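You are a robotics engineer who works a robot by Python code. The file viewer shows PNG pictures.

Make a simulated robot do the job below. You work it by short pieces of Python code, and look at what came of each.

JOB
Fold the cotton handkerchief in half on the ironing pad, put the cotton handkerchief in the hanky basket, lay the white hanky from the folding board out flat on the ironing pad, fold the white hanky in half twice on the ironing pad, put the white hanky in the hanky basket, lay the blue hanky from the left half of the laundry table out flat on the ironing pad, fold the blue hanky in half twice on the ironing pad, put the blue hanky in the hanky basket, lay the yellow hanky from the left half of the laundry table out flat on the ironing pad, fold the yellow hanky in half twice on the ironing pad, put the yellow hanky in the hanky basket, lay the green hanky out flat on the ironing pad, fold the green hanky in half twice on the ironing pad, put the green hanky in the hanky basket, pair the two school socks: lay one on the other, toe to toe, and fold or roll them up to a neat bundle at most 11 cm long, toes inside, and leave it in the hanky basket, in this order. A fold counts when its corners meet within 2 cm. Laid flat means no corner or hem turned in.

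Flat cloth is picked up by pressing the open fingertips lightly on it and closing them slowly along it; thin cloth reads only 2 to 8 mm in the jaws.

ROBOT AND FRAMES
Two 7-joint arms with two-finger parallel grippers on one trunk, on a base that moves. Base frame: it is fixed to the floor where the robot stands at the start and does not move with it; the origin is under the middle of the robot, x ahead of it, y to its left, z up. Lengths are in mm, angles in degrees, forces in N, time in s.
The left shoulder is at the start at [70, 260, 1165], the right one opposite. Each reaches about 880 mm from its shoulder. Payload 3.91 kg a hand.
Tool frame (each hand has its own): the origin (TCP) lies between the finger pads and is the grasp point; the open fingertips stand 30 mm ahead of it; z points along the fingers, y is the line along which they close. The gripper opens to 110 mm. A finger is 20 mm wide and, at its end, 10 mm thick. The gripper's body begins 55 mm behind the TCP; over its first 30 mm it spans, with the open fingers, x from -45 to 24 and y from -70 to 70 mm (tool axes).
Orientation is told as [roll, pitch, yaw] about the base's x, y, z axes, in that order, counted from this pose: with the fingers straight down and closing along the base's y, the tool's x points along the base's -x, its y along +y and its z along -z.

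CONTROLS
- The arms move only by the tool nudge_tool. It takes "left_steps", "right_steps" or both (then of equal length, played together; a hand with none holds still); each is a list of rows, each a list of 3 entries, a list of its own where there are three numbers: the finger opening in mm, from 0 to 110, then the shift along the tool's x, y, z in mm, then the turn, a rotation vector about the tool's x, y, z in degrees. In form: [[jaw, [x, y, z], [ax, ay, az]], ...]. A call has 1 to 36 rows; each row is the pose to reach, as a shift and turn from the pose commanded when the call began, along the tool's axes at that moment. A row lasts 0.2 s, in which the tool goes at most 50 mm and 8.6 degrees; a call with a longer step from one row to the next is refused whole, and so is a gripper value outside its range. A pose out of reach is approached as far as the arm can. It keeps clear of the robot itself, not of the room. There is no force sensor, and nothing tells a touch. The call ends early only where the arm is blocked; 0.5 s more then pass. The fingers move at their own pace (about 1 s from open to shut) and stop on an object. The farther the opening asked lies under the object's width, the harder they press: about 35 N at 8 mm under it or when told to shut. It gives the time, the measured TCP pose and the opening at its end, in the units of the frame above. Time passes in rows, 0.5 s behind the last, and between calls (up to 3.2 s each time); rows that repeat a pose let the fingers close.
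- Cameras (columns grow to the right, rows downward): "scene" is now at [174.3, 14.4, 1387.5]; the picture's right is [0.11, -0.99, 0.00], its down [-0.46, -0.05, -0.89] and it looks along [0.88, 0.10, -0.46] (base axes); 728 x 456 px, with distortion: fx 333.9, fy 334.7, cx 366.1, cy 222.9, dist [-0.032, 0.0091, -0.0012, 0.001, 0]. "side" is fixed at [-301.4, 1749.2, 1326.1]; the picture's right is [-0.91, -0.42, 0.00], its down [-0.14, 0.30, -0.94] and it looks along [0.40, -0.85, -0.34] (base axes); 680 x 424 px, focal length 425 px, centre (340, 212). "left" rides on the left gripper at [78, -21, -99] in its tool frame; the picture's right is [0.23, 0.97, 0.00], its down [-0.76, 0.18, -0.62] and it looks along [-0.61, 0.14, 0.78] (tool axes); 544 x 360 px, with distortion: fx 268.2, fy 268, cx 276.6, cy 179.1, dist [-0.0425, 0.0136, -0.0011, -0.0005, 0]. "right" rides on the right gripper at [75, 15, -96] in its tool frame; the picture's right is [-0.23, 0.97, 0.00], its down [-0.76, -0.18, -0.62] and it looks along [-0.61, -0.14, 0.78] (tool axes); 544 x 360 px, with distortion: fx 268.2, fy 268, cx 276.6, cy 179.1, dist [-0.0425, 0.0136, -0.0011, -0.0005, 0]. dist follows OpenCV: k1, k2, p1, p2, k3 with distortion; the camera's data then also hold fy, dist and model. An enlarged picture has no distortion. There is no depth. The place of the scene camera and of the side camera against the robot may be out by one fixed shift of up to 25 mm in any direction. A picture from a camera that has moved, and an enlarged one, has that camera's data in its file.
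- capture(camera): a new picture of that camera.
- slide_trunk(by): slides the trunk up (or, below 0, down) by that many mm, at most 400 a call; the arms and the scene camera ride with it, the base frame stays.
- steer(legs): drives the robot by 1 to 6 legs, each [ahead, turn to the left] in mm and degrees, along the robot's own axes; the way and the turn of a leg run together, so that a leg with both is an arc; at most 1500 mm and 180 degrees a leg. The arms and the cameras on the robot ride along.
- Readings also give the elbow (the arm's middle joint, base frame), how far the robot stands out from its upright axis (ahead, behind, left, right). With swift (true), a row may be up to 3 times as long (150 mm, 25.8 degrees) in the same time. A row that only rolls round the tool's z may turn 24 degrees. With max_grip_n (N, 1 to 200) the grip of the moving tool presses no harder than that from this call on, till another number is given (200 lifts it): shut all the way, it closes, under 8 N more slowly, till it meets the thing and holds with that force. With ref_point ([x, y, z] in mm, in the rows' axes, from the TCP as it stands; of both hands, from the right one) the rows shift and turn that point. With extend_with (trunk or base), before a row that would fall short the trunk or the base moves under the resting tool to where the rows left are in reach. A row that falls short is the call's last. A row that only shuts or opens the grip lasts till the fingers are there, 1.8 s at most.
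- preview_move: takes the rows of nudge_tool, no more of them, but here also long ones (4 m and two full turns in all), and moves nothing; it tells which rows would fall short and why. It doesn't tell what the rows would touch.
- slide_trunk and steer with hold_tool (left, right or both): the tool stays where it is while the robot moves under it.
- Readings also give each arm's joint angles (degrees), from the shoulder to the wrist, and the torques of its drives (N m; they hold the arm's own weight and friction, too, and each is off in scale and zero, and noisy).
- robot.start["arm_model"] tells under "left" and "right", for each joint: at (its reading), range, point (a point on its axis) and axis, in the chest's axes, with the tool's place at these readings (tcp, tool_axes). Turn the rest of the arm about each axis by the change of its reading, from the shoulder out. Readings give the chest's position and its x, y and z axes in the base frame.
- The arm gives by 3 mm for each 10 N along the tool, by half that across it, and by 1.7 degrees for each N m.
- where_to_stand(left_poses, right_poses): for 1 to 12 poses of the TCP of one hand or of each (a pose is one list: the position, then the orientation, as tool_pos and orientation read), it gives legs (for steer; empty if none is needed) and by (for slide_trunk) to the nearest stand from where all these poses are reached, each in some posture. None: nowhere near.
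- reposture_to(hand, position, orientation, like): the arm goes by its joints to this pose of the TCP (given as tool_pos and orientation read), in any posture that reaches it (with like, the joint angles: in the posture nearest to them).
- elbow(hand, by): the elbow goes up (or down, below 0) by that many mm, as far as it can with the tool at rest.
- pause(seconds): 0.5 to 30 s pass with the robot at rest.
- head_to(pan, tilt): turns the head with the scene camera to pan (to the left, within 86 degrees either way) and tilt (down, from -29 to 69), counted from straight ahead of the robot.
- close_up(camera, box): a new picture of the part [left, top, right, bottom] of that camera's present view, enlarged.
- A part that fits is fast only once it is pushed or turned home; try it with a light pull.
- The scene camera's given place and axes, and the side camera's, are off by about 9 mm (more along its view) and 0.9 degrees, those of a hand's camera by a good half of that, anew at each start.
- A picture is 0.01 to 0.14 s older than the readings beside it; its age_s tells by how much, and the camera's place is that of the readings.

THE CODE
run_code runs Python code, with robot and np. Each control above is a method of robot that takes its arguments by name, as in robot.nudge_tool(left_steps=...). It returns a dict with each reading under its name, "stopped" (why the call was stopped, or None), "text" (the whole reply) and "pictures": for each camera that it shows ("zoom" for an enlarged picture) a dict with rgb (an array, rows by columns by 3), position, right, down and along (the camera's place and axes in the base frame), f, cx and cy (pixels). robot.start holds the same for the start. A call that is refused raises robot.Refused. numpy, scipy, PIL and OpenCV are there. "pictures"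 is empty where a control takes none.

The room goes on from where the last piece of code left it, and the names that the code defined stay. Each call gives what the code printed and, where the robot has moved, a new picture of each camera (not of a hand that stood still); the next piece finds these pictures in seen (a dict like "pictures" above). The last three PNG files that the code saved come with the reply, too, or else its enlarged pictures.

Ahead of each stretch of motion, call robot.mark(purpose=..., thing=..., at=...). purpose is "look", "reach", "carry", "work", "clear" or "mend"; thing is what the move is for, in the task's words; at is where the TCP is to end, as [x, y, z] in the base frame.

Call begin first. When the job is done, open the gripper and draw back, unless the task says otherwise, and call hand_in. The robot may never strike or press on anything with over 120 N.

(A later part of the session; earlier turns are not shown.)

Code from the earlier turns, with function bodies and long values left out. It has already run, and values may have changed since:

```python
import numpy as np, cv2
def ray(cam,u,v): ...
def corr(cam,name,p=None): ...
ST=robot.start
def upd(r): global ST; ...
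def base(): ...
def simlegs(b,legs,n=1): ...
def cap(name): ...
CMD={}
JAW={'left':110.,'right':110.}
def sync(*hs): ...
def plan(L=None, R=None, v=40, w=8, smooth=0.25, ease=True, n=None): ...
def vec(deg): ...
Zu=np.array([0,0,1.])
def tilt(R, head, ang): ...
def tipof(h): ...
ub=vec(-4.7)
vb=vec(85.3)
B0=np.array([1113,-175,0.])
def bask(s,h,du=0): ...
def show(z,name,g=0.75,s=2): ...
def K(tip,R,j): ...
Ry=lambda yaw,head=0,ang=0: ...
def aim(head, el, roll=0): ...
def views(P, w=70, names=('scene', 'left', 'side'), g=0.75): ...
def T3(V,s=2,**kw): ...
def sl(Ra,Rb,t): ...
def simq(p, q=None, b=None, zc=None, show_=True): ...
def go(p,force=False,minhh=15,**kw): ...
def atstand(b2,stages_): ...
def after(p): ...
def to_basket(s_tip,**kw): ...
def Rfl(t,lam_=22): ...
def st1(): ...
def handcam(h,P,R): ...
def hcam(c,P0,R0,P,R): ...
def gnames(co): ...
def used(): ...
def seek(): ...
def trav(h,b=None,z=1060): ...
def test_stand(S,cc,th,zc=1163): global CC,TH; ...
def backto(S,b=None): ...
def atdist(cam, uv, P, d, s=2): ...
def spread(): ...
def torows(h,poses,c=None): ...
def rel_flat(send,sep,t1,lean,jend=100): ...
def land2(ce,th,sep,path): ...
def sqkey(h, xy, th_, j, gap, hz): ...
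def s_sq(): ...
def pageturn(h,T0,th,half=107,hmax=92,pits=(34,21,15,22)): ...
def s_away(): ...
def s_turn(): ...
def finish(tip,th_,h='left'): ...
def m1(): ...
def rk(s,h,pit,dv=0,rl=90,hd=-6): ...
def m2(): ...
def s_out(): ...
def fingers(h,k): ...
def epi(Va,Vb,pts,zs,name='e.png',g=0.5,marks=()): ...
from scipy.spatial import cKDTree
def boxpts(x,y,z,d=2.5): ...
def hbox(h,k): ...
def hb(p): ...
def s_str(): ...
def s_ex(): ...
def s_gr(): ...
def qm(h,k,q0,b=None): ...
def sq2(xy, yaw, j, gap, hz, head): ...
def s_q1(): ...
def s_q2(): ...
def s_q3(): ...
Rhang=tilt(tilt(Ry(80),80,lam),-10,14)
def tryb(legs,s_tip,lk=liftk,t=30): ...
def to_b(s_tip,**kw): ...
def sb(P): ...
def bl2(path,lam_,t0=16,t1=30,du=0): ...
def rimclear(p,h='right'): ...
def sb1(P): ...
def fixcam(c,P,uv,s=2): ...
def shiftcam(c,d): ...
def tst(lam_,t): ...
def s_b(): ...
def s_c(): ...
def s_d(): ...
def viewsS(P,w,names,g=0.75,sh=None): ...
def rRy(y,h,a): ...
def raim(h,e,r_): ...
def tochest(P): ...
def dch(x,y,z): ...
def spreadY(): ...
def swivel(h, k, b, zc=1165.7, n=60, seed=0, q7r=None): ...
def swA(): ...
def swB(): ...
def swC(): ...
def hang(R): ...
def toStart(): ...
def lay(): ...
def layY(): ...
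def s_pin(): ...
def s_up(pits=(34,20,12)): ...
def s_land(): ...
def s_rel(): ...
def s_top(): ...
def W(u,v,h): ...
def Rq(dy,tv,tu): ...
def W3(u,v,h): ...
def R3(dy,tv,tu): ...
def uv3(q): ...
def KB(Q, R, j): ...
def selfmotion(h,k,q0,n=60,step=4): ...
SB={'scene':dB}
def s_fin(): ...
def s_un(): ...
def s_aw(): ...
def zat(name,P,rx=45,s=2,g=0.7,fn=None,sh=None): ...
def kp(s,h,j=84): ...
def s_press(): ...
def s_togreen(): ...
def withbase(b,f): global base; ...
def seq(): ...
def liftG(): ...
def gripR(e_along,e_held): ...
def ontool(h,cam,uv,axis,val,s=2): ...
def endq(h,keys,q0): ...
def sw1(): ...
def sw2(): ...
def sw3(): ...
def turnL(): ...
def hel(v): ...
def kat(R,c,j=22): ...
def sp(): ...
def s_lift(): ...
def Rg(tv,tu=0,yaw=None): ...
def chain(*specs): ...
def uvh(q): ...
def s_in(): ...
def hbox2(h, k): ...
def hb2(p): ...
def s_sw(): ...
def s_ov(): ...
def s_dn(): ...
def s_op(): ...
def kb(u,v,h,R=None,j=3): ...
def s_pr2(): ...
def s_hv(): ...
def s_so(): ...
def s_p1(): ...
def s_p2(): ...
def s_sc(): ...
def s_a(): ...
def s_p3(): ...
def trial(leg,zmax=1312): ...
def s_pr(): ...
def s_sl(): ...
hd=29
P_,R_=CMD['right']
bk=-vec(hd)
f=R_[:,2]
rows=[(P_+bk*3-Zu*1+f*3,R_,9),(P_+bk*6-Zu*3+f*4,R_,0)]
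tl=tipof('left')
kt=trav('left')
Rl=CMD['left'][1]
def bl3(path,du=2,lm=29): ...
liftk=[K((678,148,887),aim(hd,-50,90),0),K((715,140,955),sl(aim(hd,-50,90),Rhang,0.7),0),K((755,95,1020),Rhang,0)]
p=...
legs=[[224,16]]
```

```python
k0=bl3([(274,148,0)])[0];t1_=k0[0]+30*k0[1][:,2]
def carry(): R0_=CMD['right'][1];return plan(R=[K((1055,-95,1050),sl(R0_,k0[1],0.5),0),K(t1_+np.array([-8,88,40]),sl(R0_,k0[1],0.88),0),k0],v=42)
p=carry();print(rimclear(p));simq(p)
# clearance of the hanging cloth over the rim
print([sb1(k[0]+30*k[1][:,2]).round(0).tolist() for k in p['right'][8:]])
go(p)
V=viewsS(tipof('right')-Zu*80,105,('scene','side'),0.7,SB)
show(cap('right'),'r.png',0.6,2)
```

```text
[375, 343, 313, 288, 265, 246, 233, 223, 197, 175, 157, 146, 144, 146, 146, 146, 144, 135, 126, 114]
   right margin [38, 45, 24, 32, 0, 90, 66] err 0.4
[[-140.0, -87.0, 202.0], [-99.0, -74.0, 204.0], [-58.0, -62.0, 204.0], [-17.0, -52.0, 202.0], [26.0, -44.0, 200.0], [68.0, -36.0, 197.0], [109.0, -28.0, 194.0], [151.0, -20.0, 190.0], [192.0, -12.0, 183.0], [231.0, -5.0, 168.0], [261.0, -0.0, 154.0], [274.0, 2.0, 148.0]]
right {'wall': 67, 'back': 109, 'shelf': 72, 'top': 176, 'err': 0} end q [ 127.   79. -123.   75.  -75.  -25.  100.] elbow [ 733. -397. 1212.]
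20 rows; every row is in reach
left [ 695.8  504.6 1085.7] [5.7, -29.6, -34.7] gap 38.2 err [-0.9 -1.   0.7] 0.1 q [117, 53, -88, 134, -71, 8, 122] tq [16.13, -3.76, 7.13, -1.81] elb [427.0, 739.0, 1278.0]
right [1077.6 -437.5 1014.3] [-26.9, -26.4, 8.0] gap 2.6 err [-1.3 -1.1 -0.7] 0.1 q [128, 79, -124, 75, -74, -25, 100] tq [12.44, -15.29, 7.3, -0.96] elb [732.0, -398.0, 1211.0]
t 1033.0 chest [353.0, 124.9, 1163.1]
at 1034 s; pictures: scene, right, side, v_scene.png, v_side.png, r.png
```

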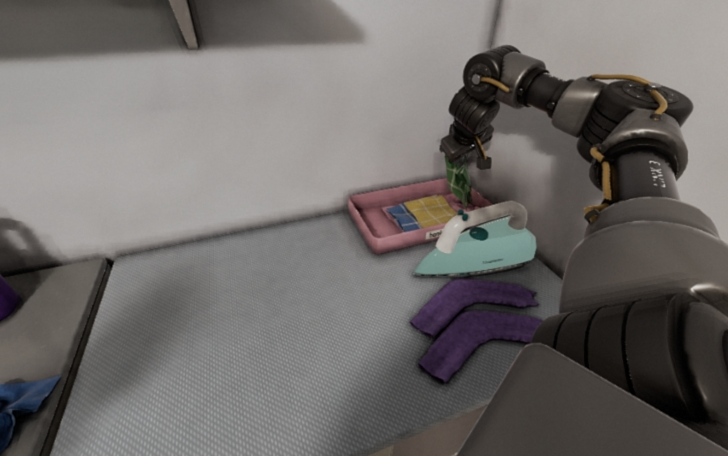

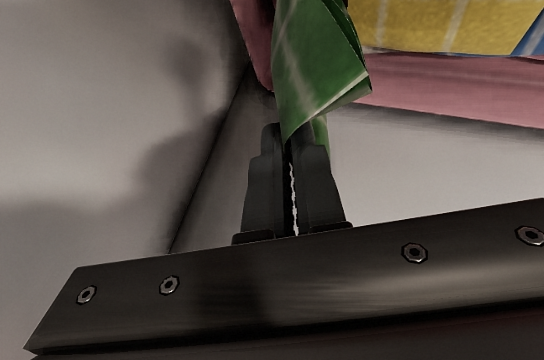

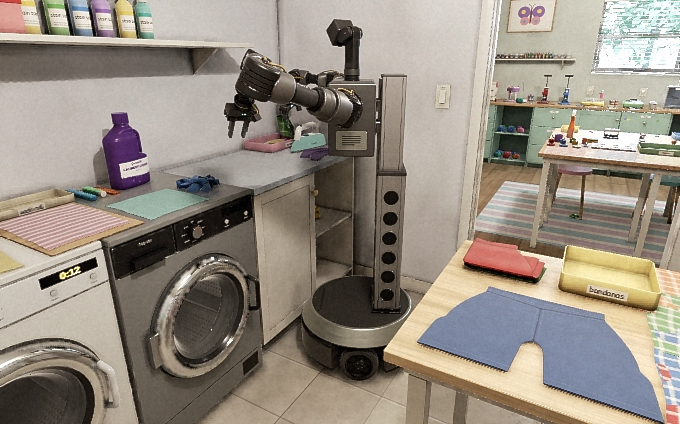

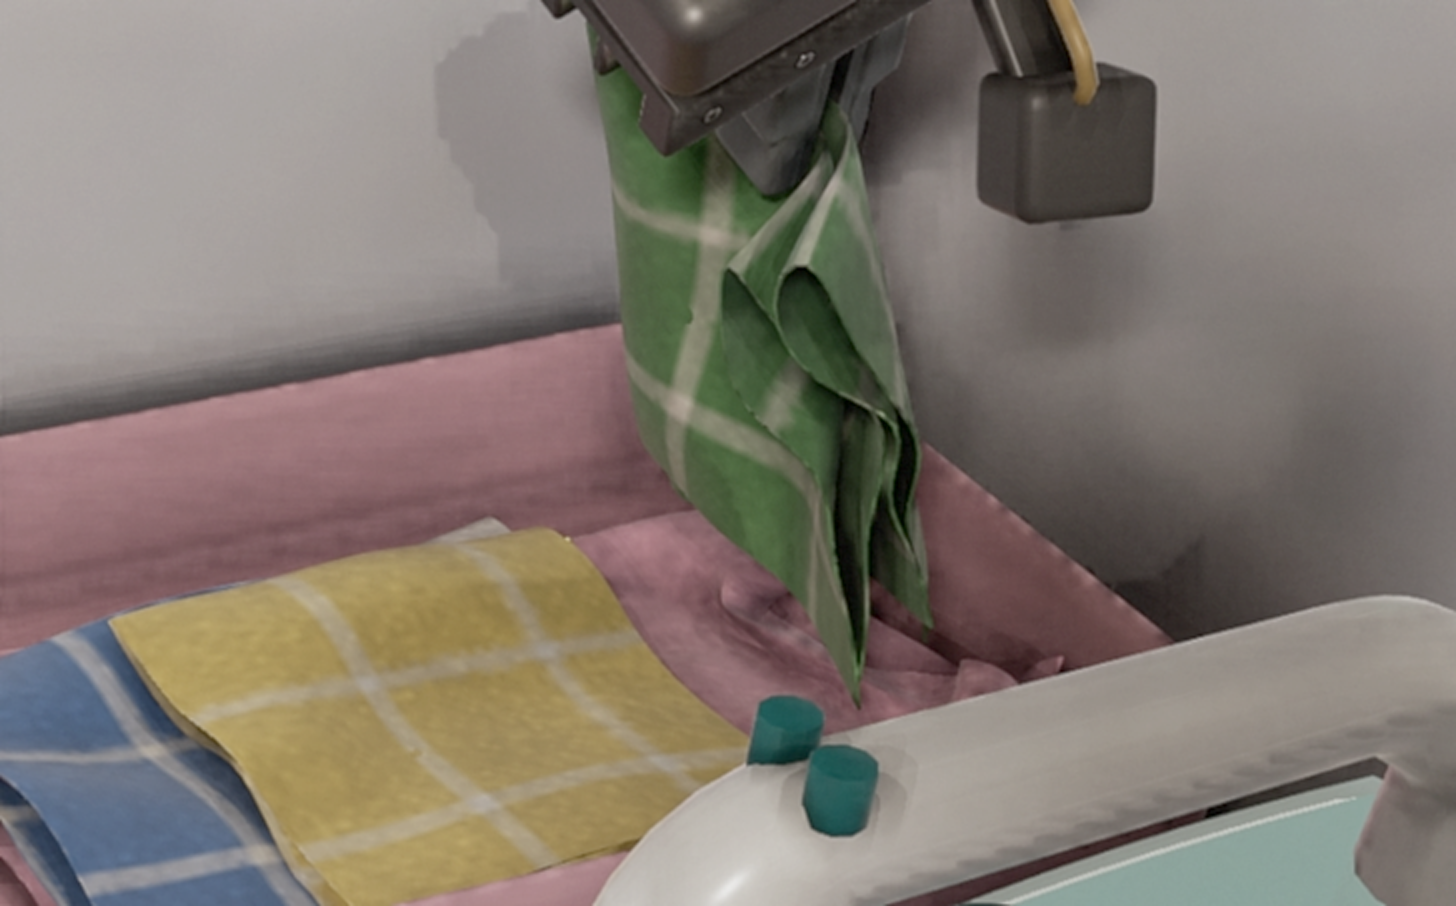

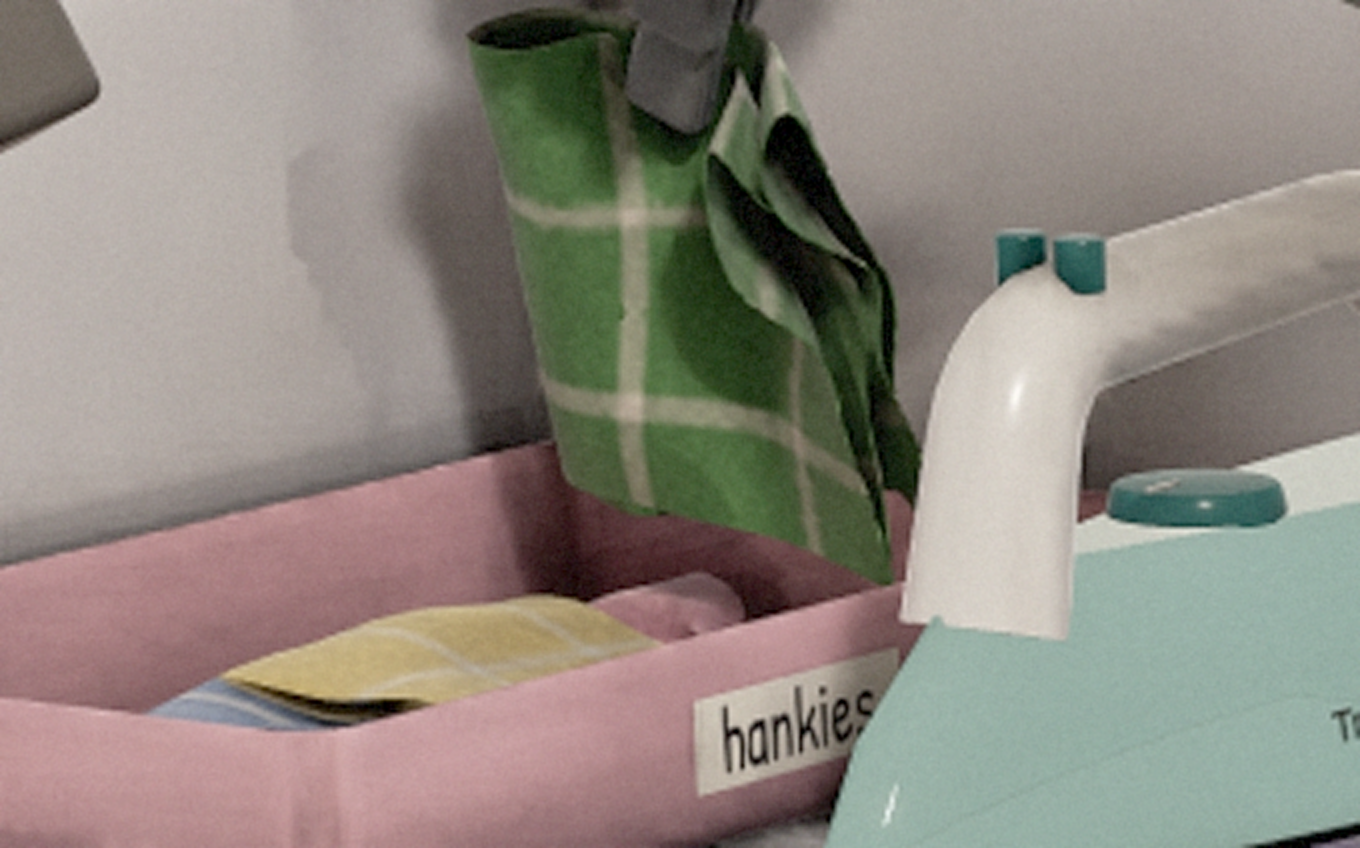

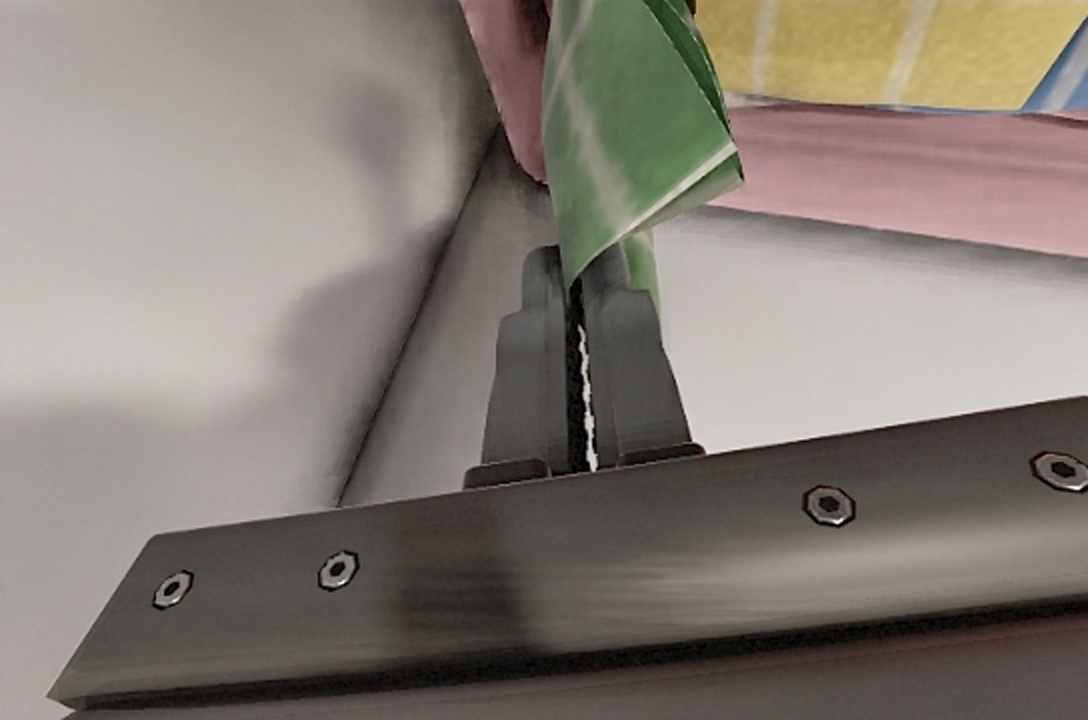

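```python
print('tip',sb1(tipof('right')))
for nm,a,b in[('cross top',(714,236),(632,215)),('cross low',(678,412),(630,407)),('stripe bottom',(682,490),(645,510)),('cross near',(815,490),(798,432)),('corner L',(857,708),(890,590)),('crease corner lower',(727,268),(710,155)),('crease corner upper',(800,266),(785,117)),('fold s',(612,187),(505,198)),('fold s2',(625,357),(543,390)),('yellow far-left',(110,620),(222,678)),('yellow cross1',(365,682),(447,645)),('yellow cross2',(543,652),(556,628)),('yellow far-right',(568,538),(578,597))]:
    q,e=T3(V,scene=a,side=b);print(nm,sb1(q),e)
o,d=ray(V['scene'],932/2,632/2);print([sb1(o+d*((du_-(o-B0)@ub)/(d@ub))).tolist() for du_ in(-20,-30,-40,-50)])
```

```text
tip [274.   2. 148.]
cross top [267.4  14.1 120.4] [0.6, 0.6]
cross low [270.5  19.3  73.3] [0.8, 0.8]
stripe bottom [281.2  25.3  46.6] [0.1, 0.1]
cross near [283.8 -18.8  69.5] [1.4, 1.4]
corner L [280.1 -49.3  33.2] [0.5, 0.5]
crease corner lower [234.8 -34.6 141.9] [0.5, 0.5]
crease corner upper [236.1 -55.6 152.1] [0.2, 0.2]
fold s [257.7  42.7 122.4] [2.7, 2.7]
fold s2 [272.1  45.8  74.5] [1.9, 1.9]
yellow far-left [148.2  51.4  24. ] [0.0, 0.0]
yellow cross1 [188.8  11.1  26.7] [4.4, 4.4]
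yellow cross2 [237.1  14.7  22.6] [5.2, 5.2]
yellow far-right [262.2  35.8  28.9] [3.2, 3.2]
[[323.0, -20.0, 25.8], [313.9, -30.0, 33.7], [304.9, -40.0, 41.7], [295.8, -50.0, 49.7]]
at 1034 s; pictures: none, as the robot has not moved
```

```python
lb=bl3([(264,141,0.0),(254,130,0.05),(235,121,0.15),(210,106,0.35),(184,84,0.6)],du=1)
p=plan(R=lb,v=13);print(rimclear(p));simq(p)
go(p)
V=viewsS(bask(210,45,-10),85,('scene','side'),0.6,SB)
show(cap('right'),'r.png',0.6,2)
```

```text
[114, 113, 110, 106, 100, 94, 86, 79, 73, 70]
   right margin [42, 69, 19, 66, 8, 90, 65] err 0.4
right {'wall': 68, 'back': 80, 'shelf': 192, 'top': 114, 'err': 0} end q [ 115.   64. -128.   76.  -76.  -19.  107.] elbow [ 803. -330. 1226.]
10 rows; every row is in reach
left [ 695.8  504.5 1085.7] [5.7, -29.6, -34.7] gap 38.2 err [-0.9 -1.1  0.7] 0.1 q [117, 53, -88, 134, -71, 8, 122] tq [16.48, -3.57, 7.03, -2.59] elb [427.0, 739.0, 1278.0]
right [1088.5 -346.1  952.3] [-31.4, -10.7, 18.2] gap 2.6 err [-1.  -1.1  0.2] 0.2 q [115, 64, -128, 76, -76, -19, 107] tq [15.94, -9.91, 6.19, -2.53] elb [802.0, -331.0, 1227.0]
t 1036.4 chest [353.0, 125.0, 1163.6]
at 1037 s; pictures: scene, right, side, v_scene.png, v_side.png, r.png
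```

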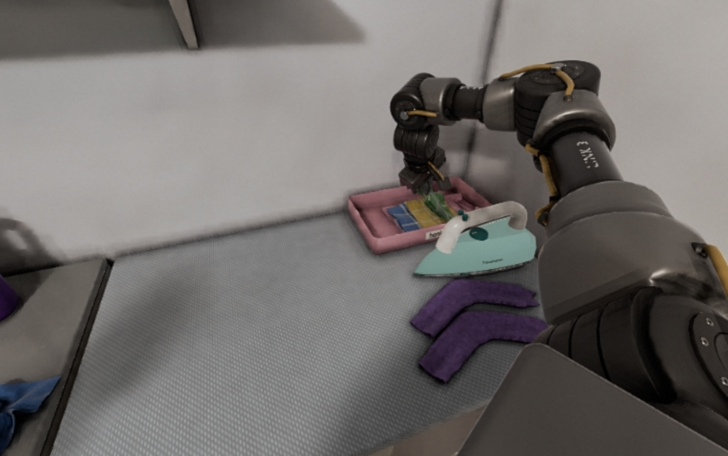

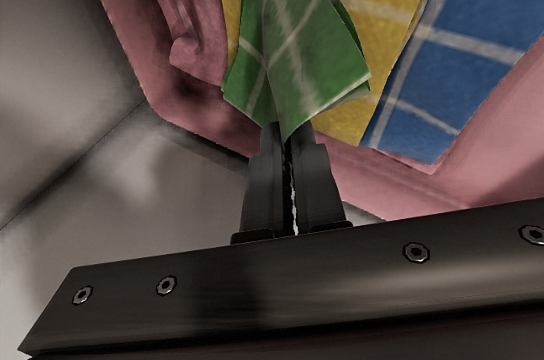

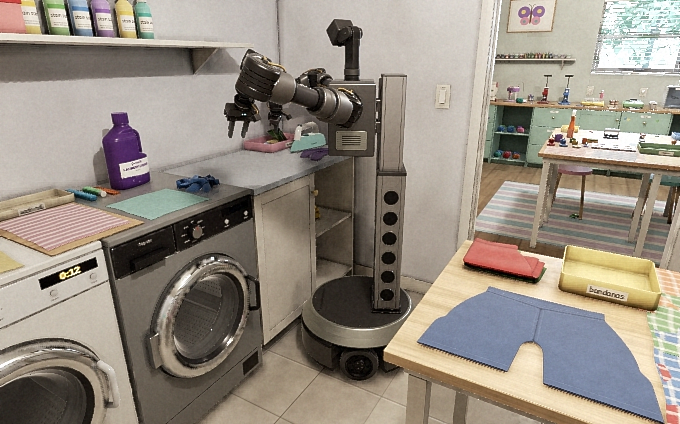

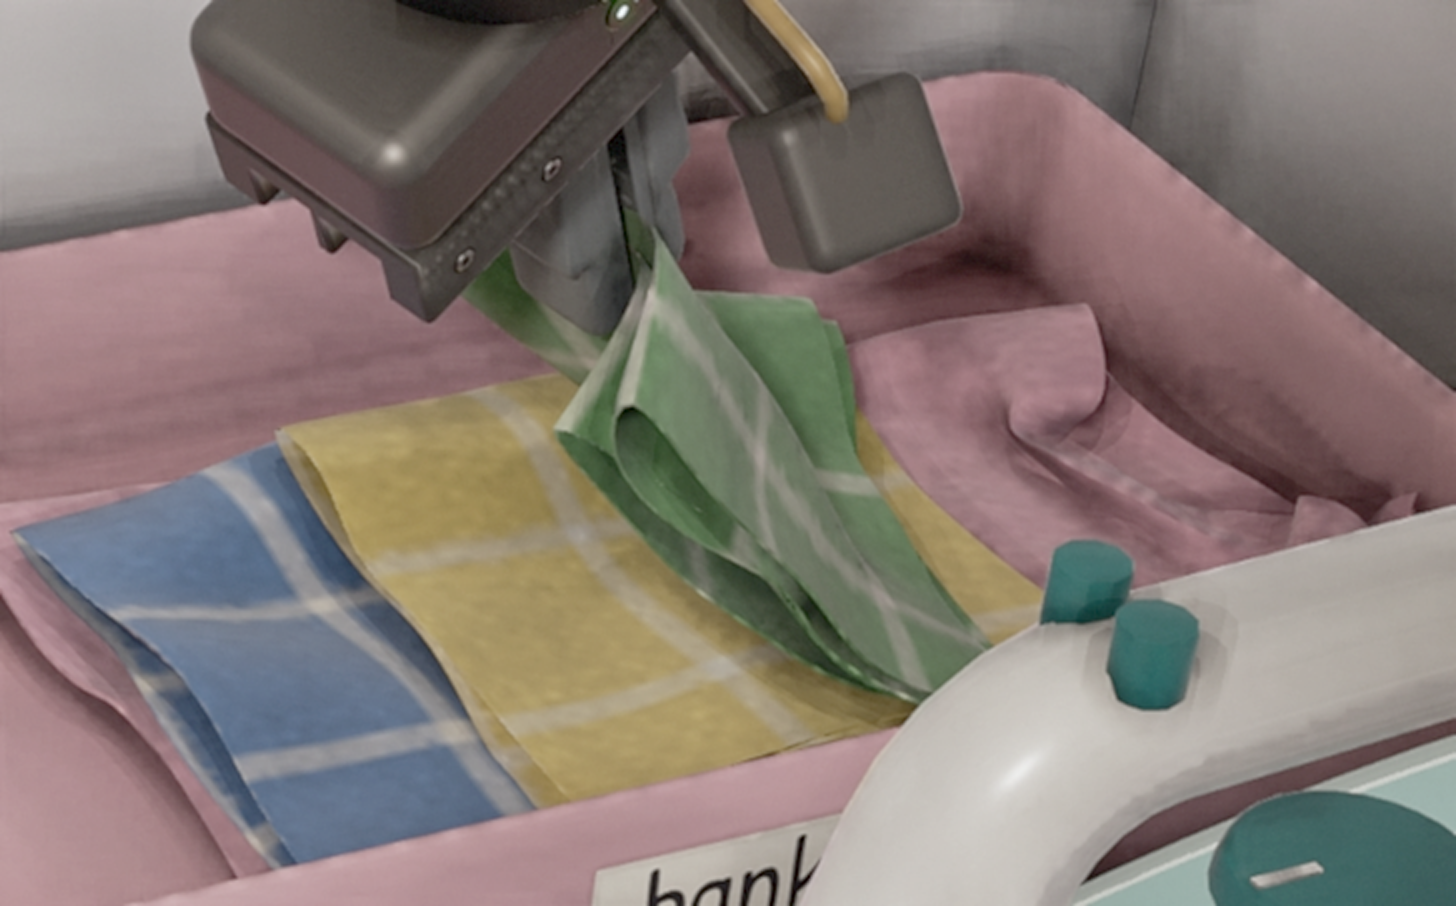

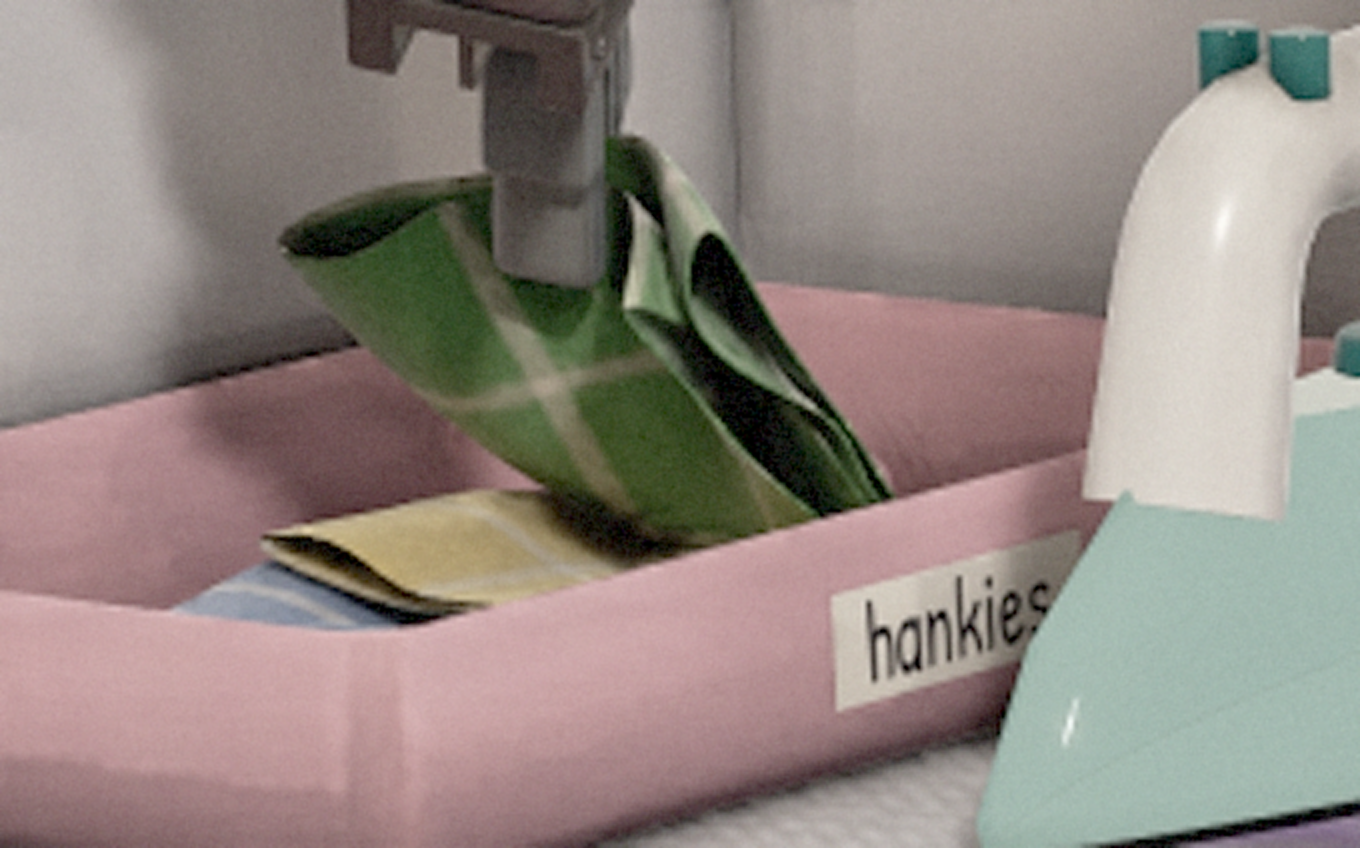

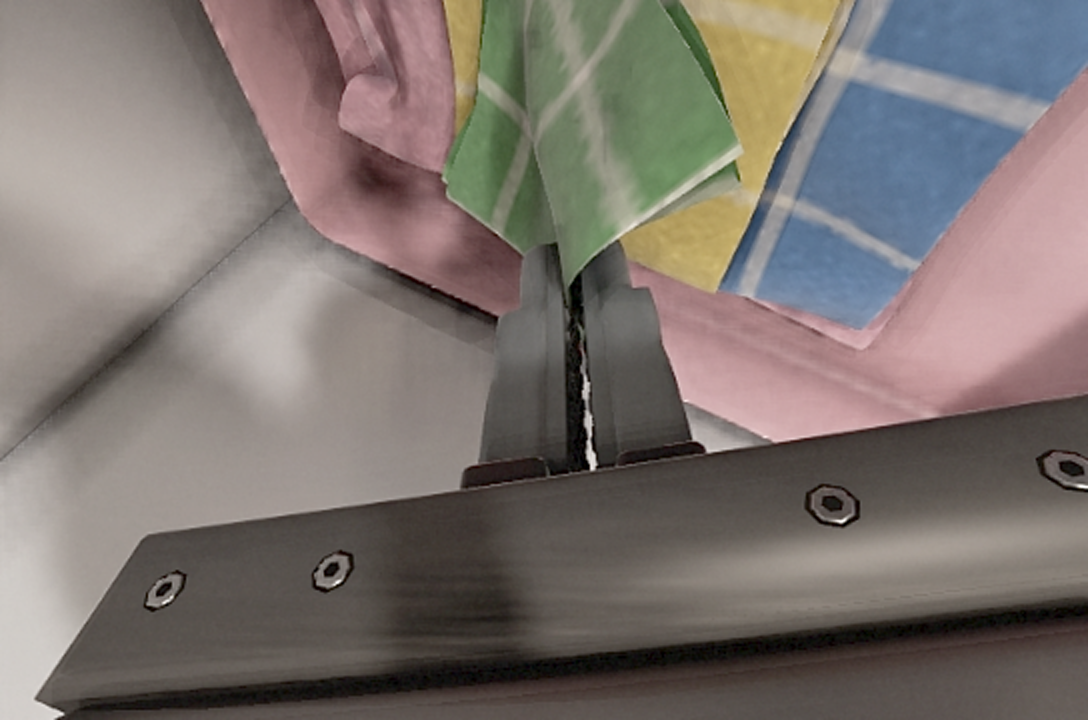

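```python
cr=corr(cap('right'),'right') if False else cap('right');V['right']=cr
for nm,kw in[('crease lower',dict(scene=(557,430),side=(625,308))),('crease upper',dict(scene=(628,408),side=(705,235))),('far back top',dict(scene=(812,298),right=(449,197))),('far back low',dict(scene=(840,322),right=(442,180)))]:
    q,e=T3(V,**kw);print(nm,sb1(q),e)
lb=bl3([(166,70,0.8),(155,57,0.95),(151,49,1)],du=1)
p=plan(R=lb,v=11);print(rimclear(p));simq(p)
go(p)
V=viewsS(bask(190,35,-10),85,('scene','side'),0.6,SB)
show(cap('right'),'r.png',0.55,2)
```

```text
crease lower [152.6 -38.2  80.7] [0.5, 0.5]
crease upper [153.5 -57.4  96. ] [0.3, 0.3]
far back top [257.1  40.   41.8] [0.2, 0.2]
far back low [265.8  41.5  33.8] [0.1, 0.1]
[67, 61, 55, 49, 43, 40]
   right margin [56, 78, 17, 68, 7, 97, 66] err 0.3
right {'wall': 147, 'back': 62, 'shelf': 185, 'top': 81, 'err': 0} end q [ 108.   55. -130.   70.  -76.  -14.  103.] elbow [ 840. -279. 1218.]
6 rows; every row is in reach
left [ 695.9  504.5 1085.7] [5.7, -29.6, -34.7] gap 38.2 err [-0.8 -1.1  0.7] 0.1 q [117, 53, -88, 134, -71, 8, 122] tq [16.6, -3.75, 7.44, -2.2] elb [427.0, 739.0, 1278.0]
right [1093.9 -312.1  917.6] [-32.9, -0.2, 24.4] gap 2.6 err [-1.  -1.4  0.4] 0.2 q [108, 55, -129, 71, -77, -15, 102] tq [18.88, -6.21, 5.42, -2.55] elb [837.0, -282.0, 1217.1]
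t 1038.0 chest [353.1, 125.0, 1163.6]
at 1038 s; pictures: scene, right, side, v_scene.png, v_side.png, r.png
```

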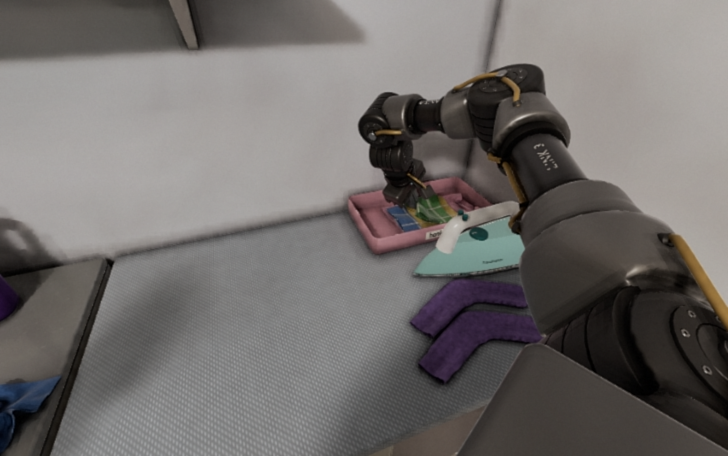

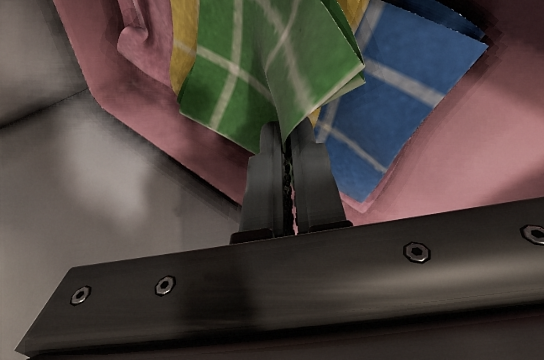

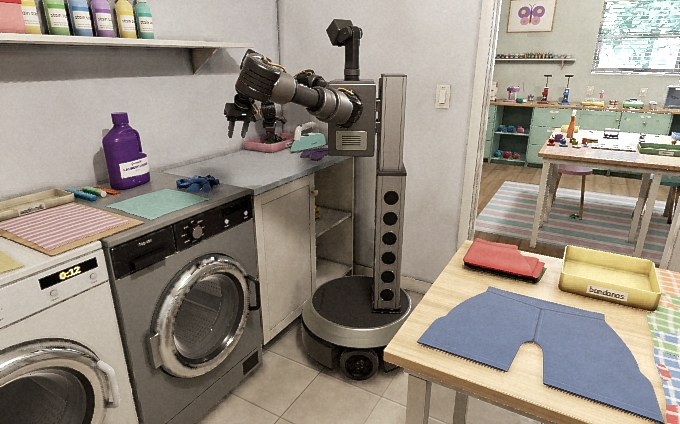

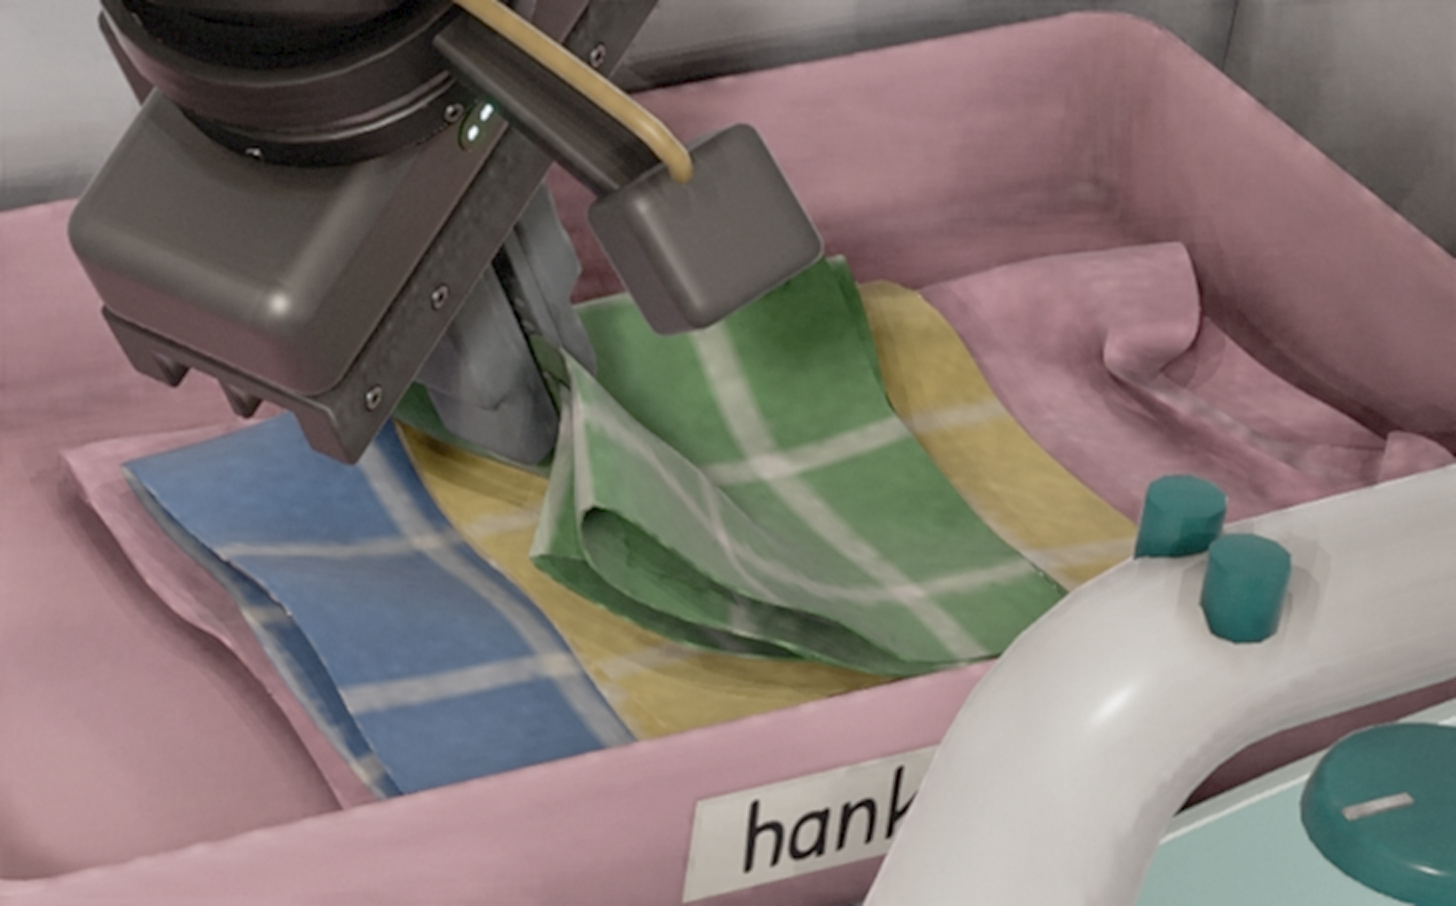

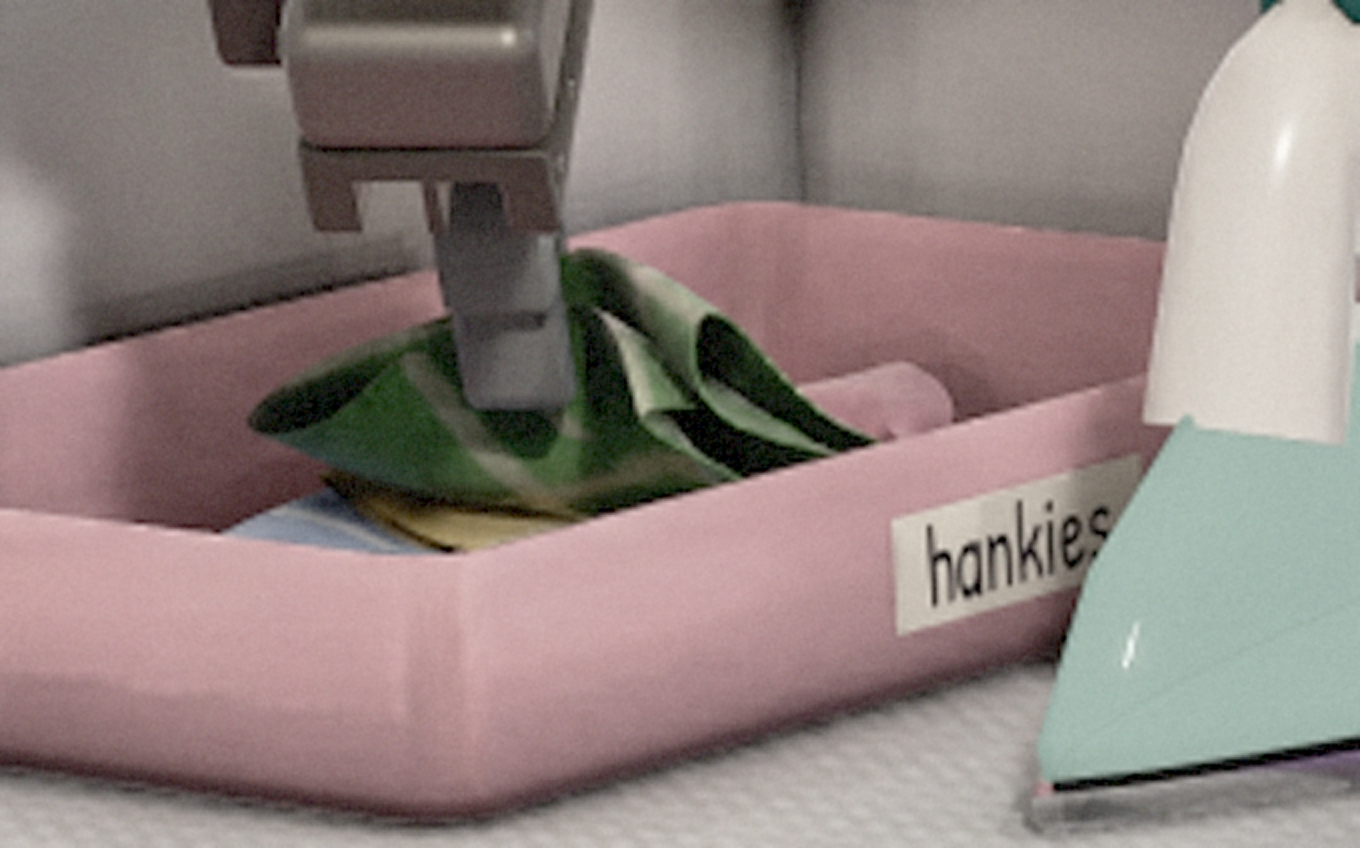

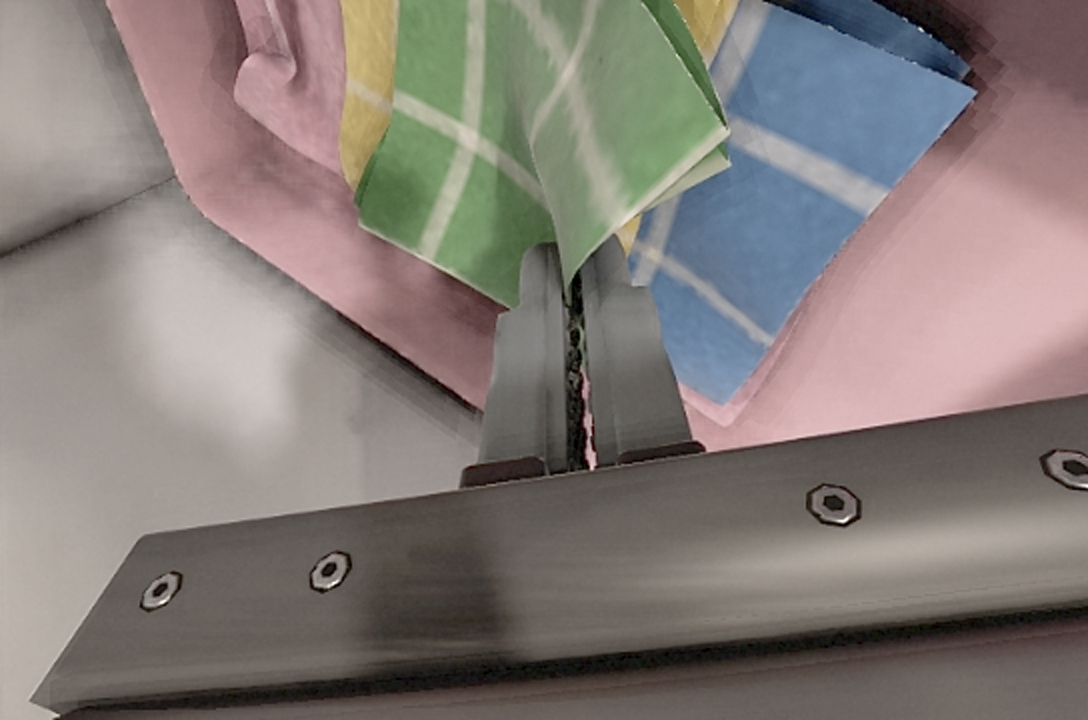

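```python
Rf=Rfl(42,25);Rup=tilt(Ry(14),-58,26)
def s_fin(): return plan(R=[K(bask(144,40,1),Rf,0)],v=9,w=5)
def s_un():
    P,R=CMD['right'];n=R[:,1]*np.sign(R[2,1]);P1=P+n*6.5
    return {'right':[(P1,R,16),(P1+vb*6+Zu*1.5,R,16),(P1+vb*15+Zu*4,R,16),(P1+vb*28+Zu*11,R,16),(P1+vb*42+Zu*26,R,16)]}
def s_aw(): return plan(R=[K(bask(92,108,-14),sl(Rf,Rup,0.5),22),K((1020,-262,1000),tilt(Ry(16),-60,25),22)],v=35)
p=chain(s_fin,s_un,s_aw);print(rimclear(p));simq(p)
hp=np.array([[900,y,990.] for y in range(-460,-270,10)]+[[900,-290,1000.]]);print(min(cKDTree(hbox('right',k)).query(hp)[0].min() for k in p['right']))
assert min(rimclear(p))>8
robot.mark(purpose='clear',thing='green hanky (folded)',at=[float(x) for x in p['right'][-1][0].round(0)])
go(p)
V=viewsS(bask(190,25,-10),85,('scene','side','right'),0.6,SB)
```

```text
[37, 32, 28, 24, 31, 27, 21, 22, 37, 60, 77, 78, 90, 98]
   right margin [32, 68, 1, 46, 0, 94, 45] err 0.5
62.60450601261877
right {'wall': 163, 'back': 64, 'shelf': 80, 'top': 55, 'err': 0} end q [ 138.   55. -146.   98.  -84.    0.  127.] elbow [ 786. -305. 1319.]
14 rows; every row is in reach
left [ 696.1  504.9 1085.5] [5.7, -29.6, -34.7] gap 38.2 err [-0.6 -0.7  0.5] 0.1 q [117, 53, -88, 134, -71, 8, 122] tq [16.73, -3.89, 7.83, -2.11] elb [427.0, 739.0, 1277.0]
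right [1013.1 -251.1 1027.3] [-24.5, -5.7, 17.4] gap 21.6 err [-0.6 -0.1  0.1] 0.3 q [138, 55, -146, 99, -84, 0, 127] tq [15.03, -13.26, 5.62, -3.62] elb [785.0, -305.0, 1319.0]
t 1041.3 chest [353.3, 125.2, 1162.8]
at 1041 s; pictures: scene, right, side, v_scene.png, v_side.png, v_right.png
```

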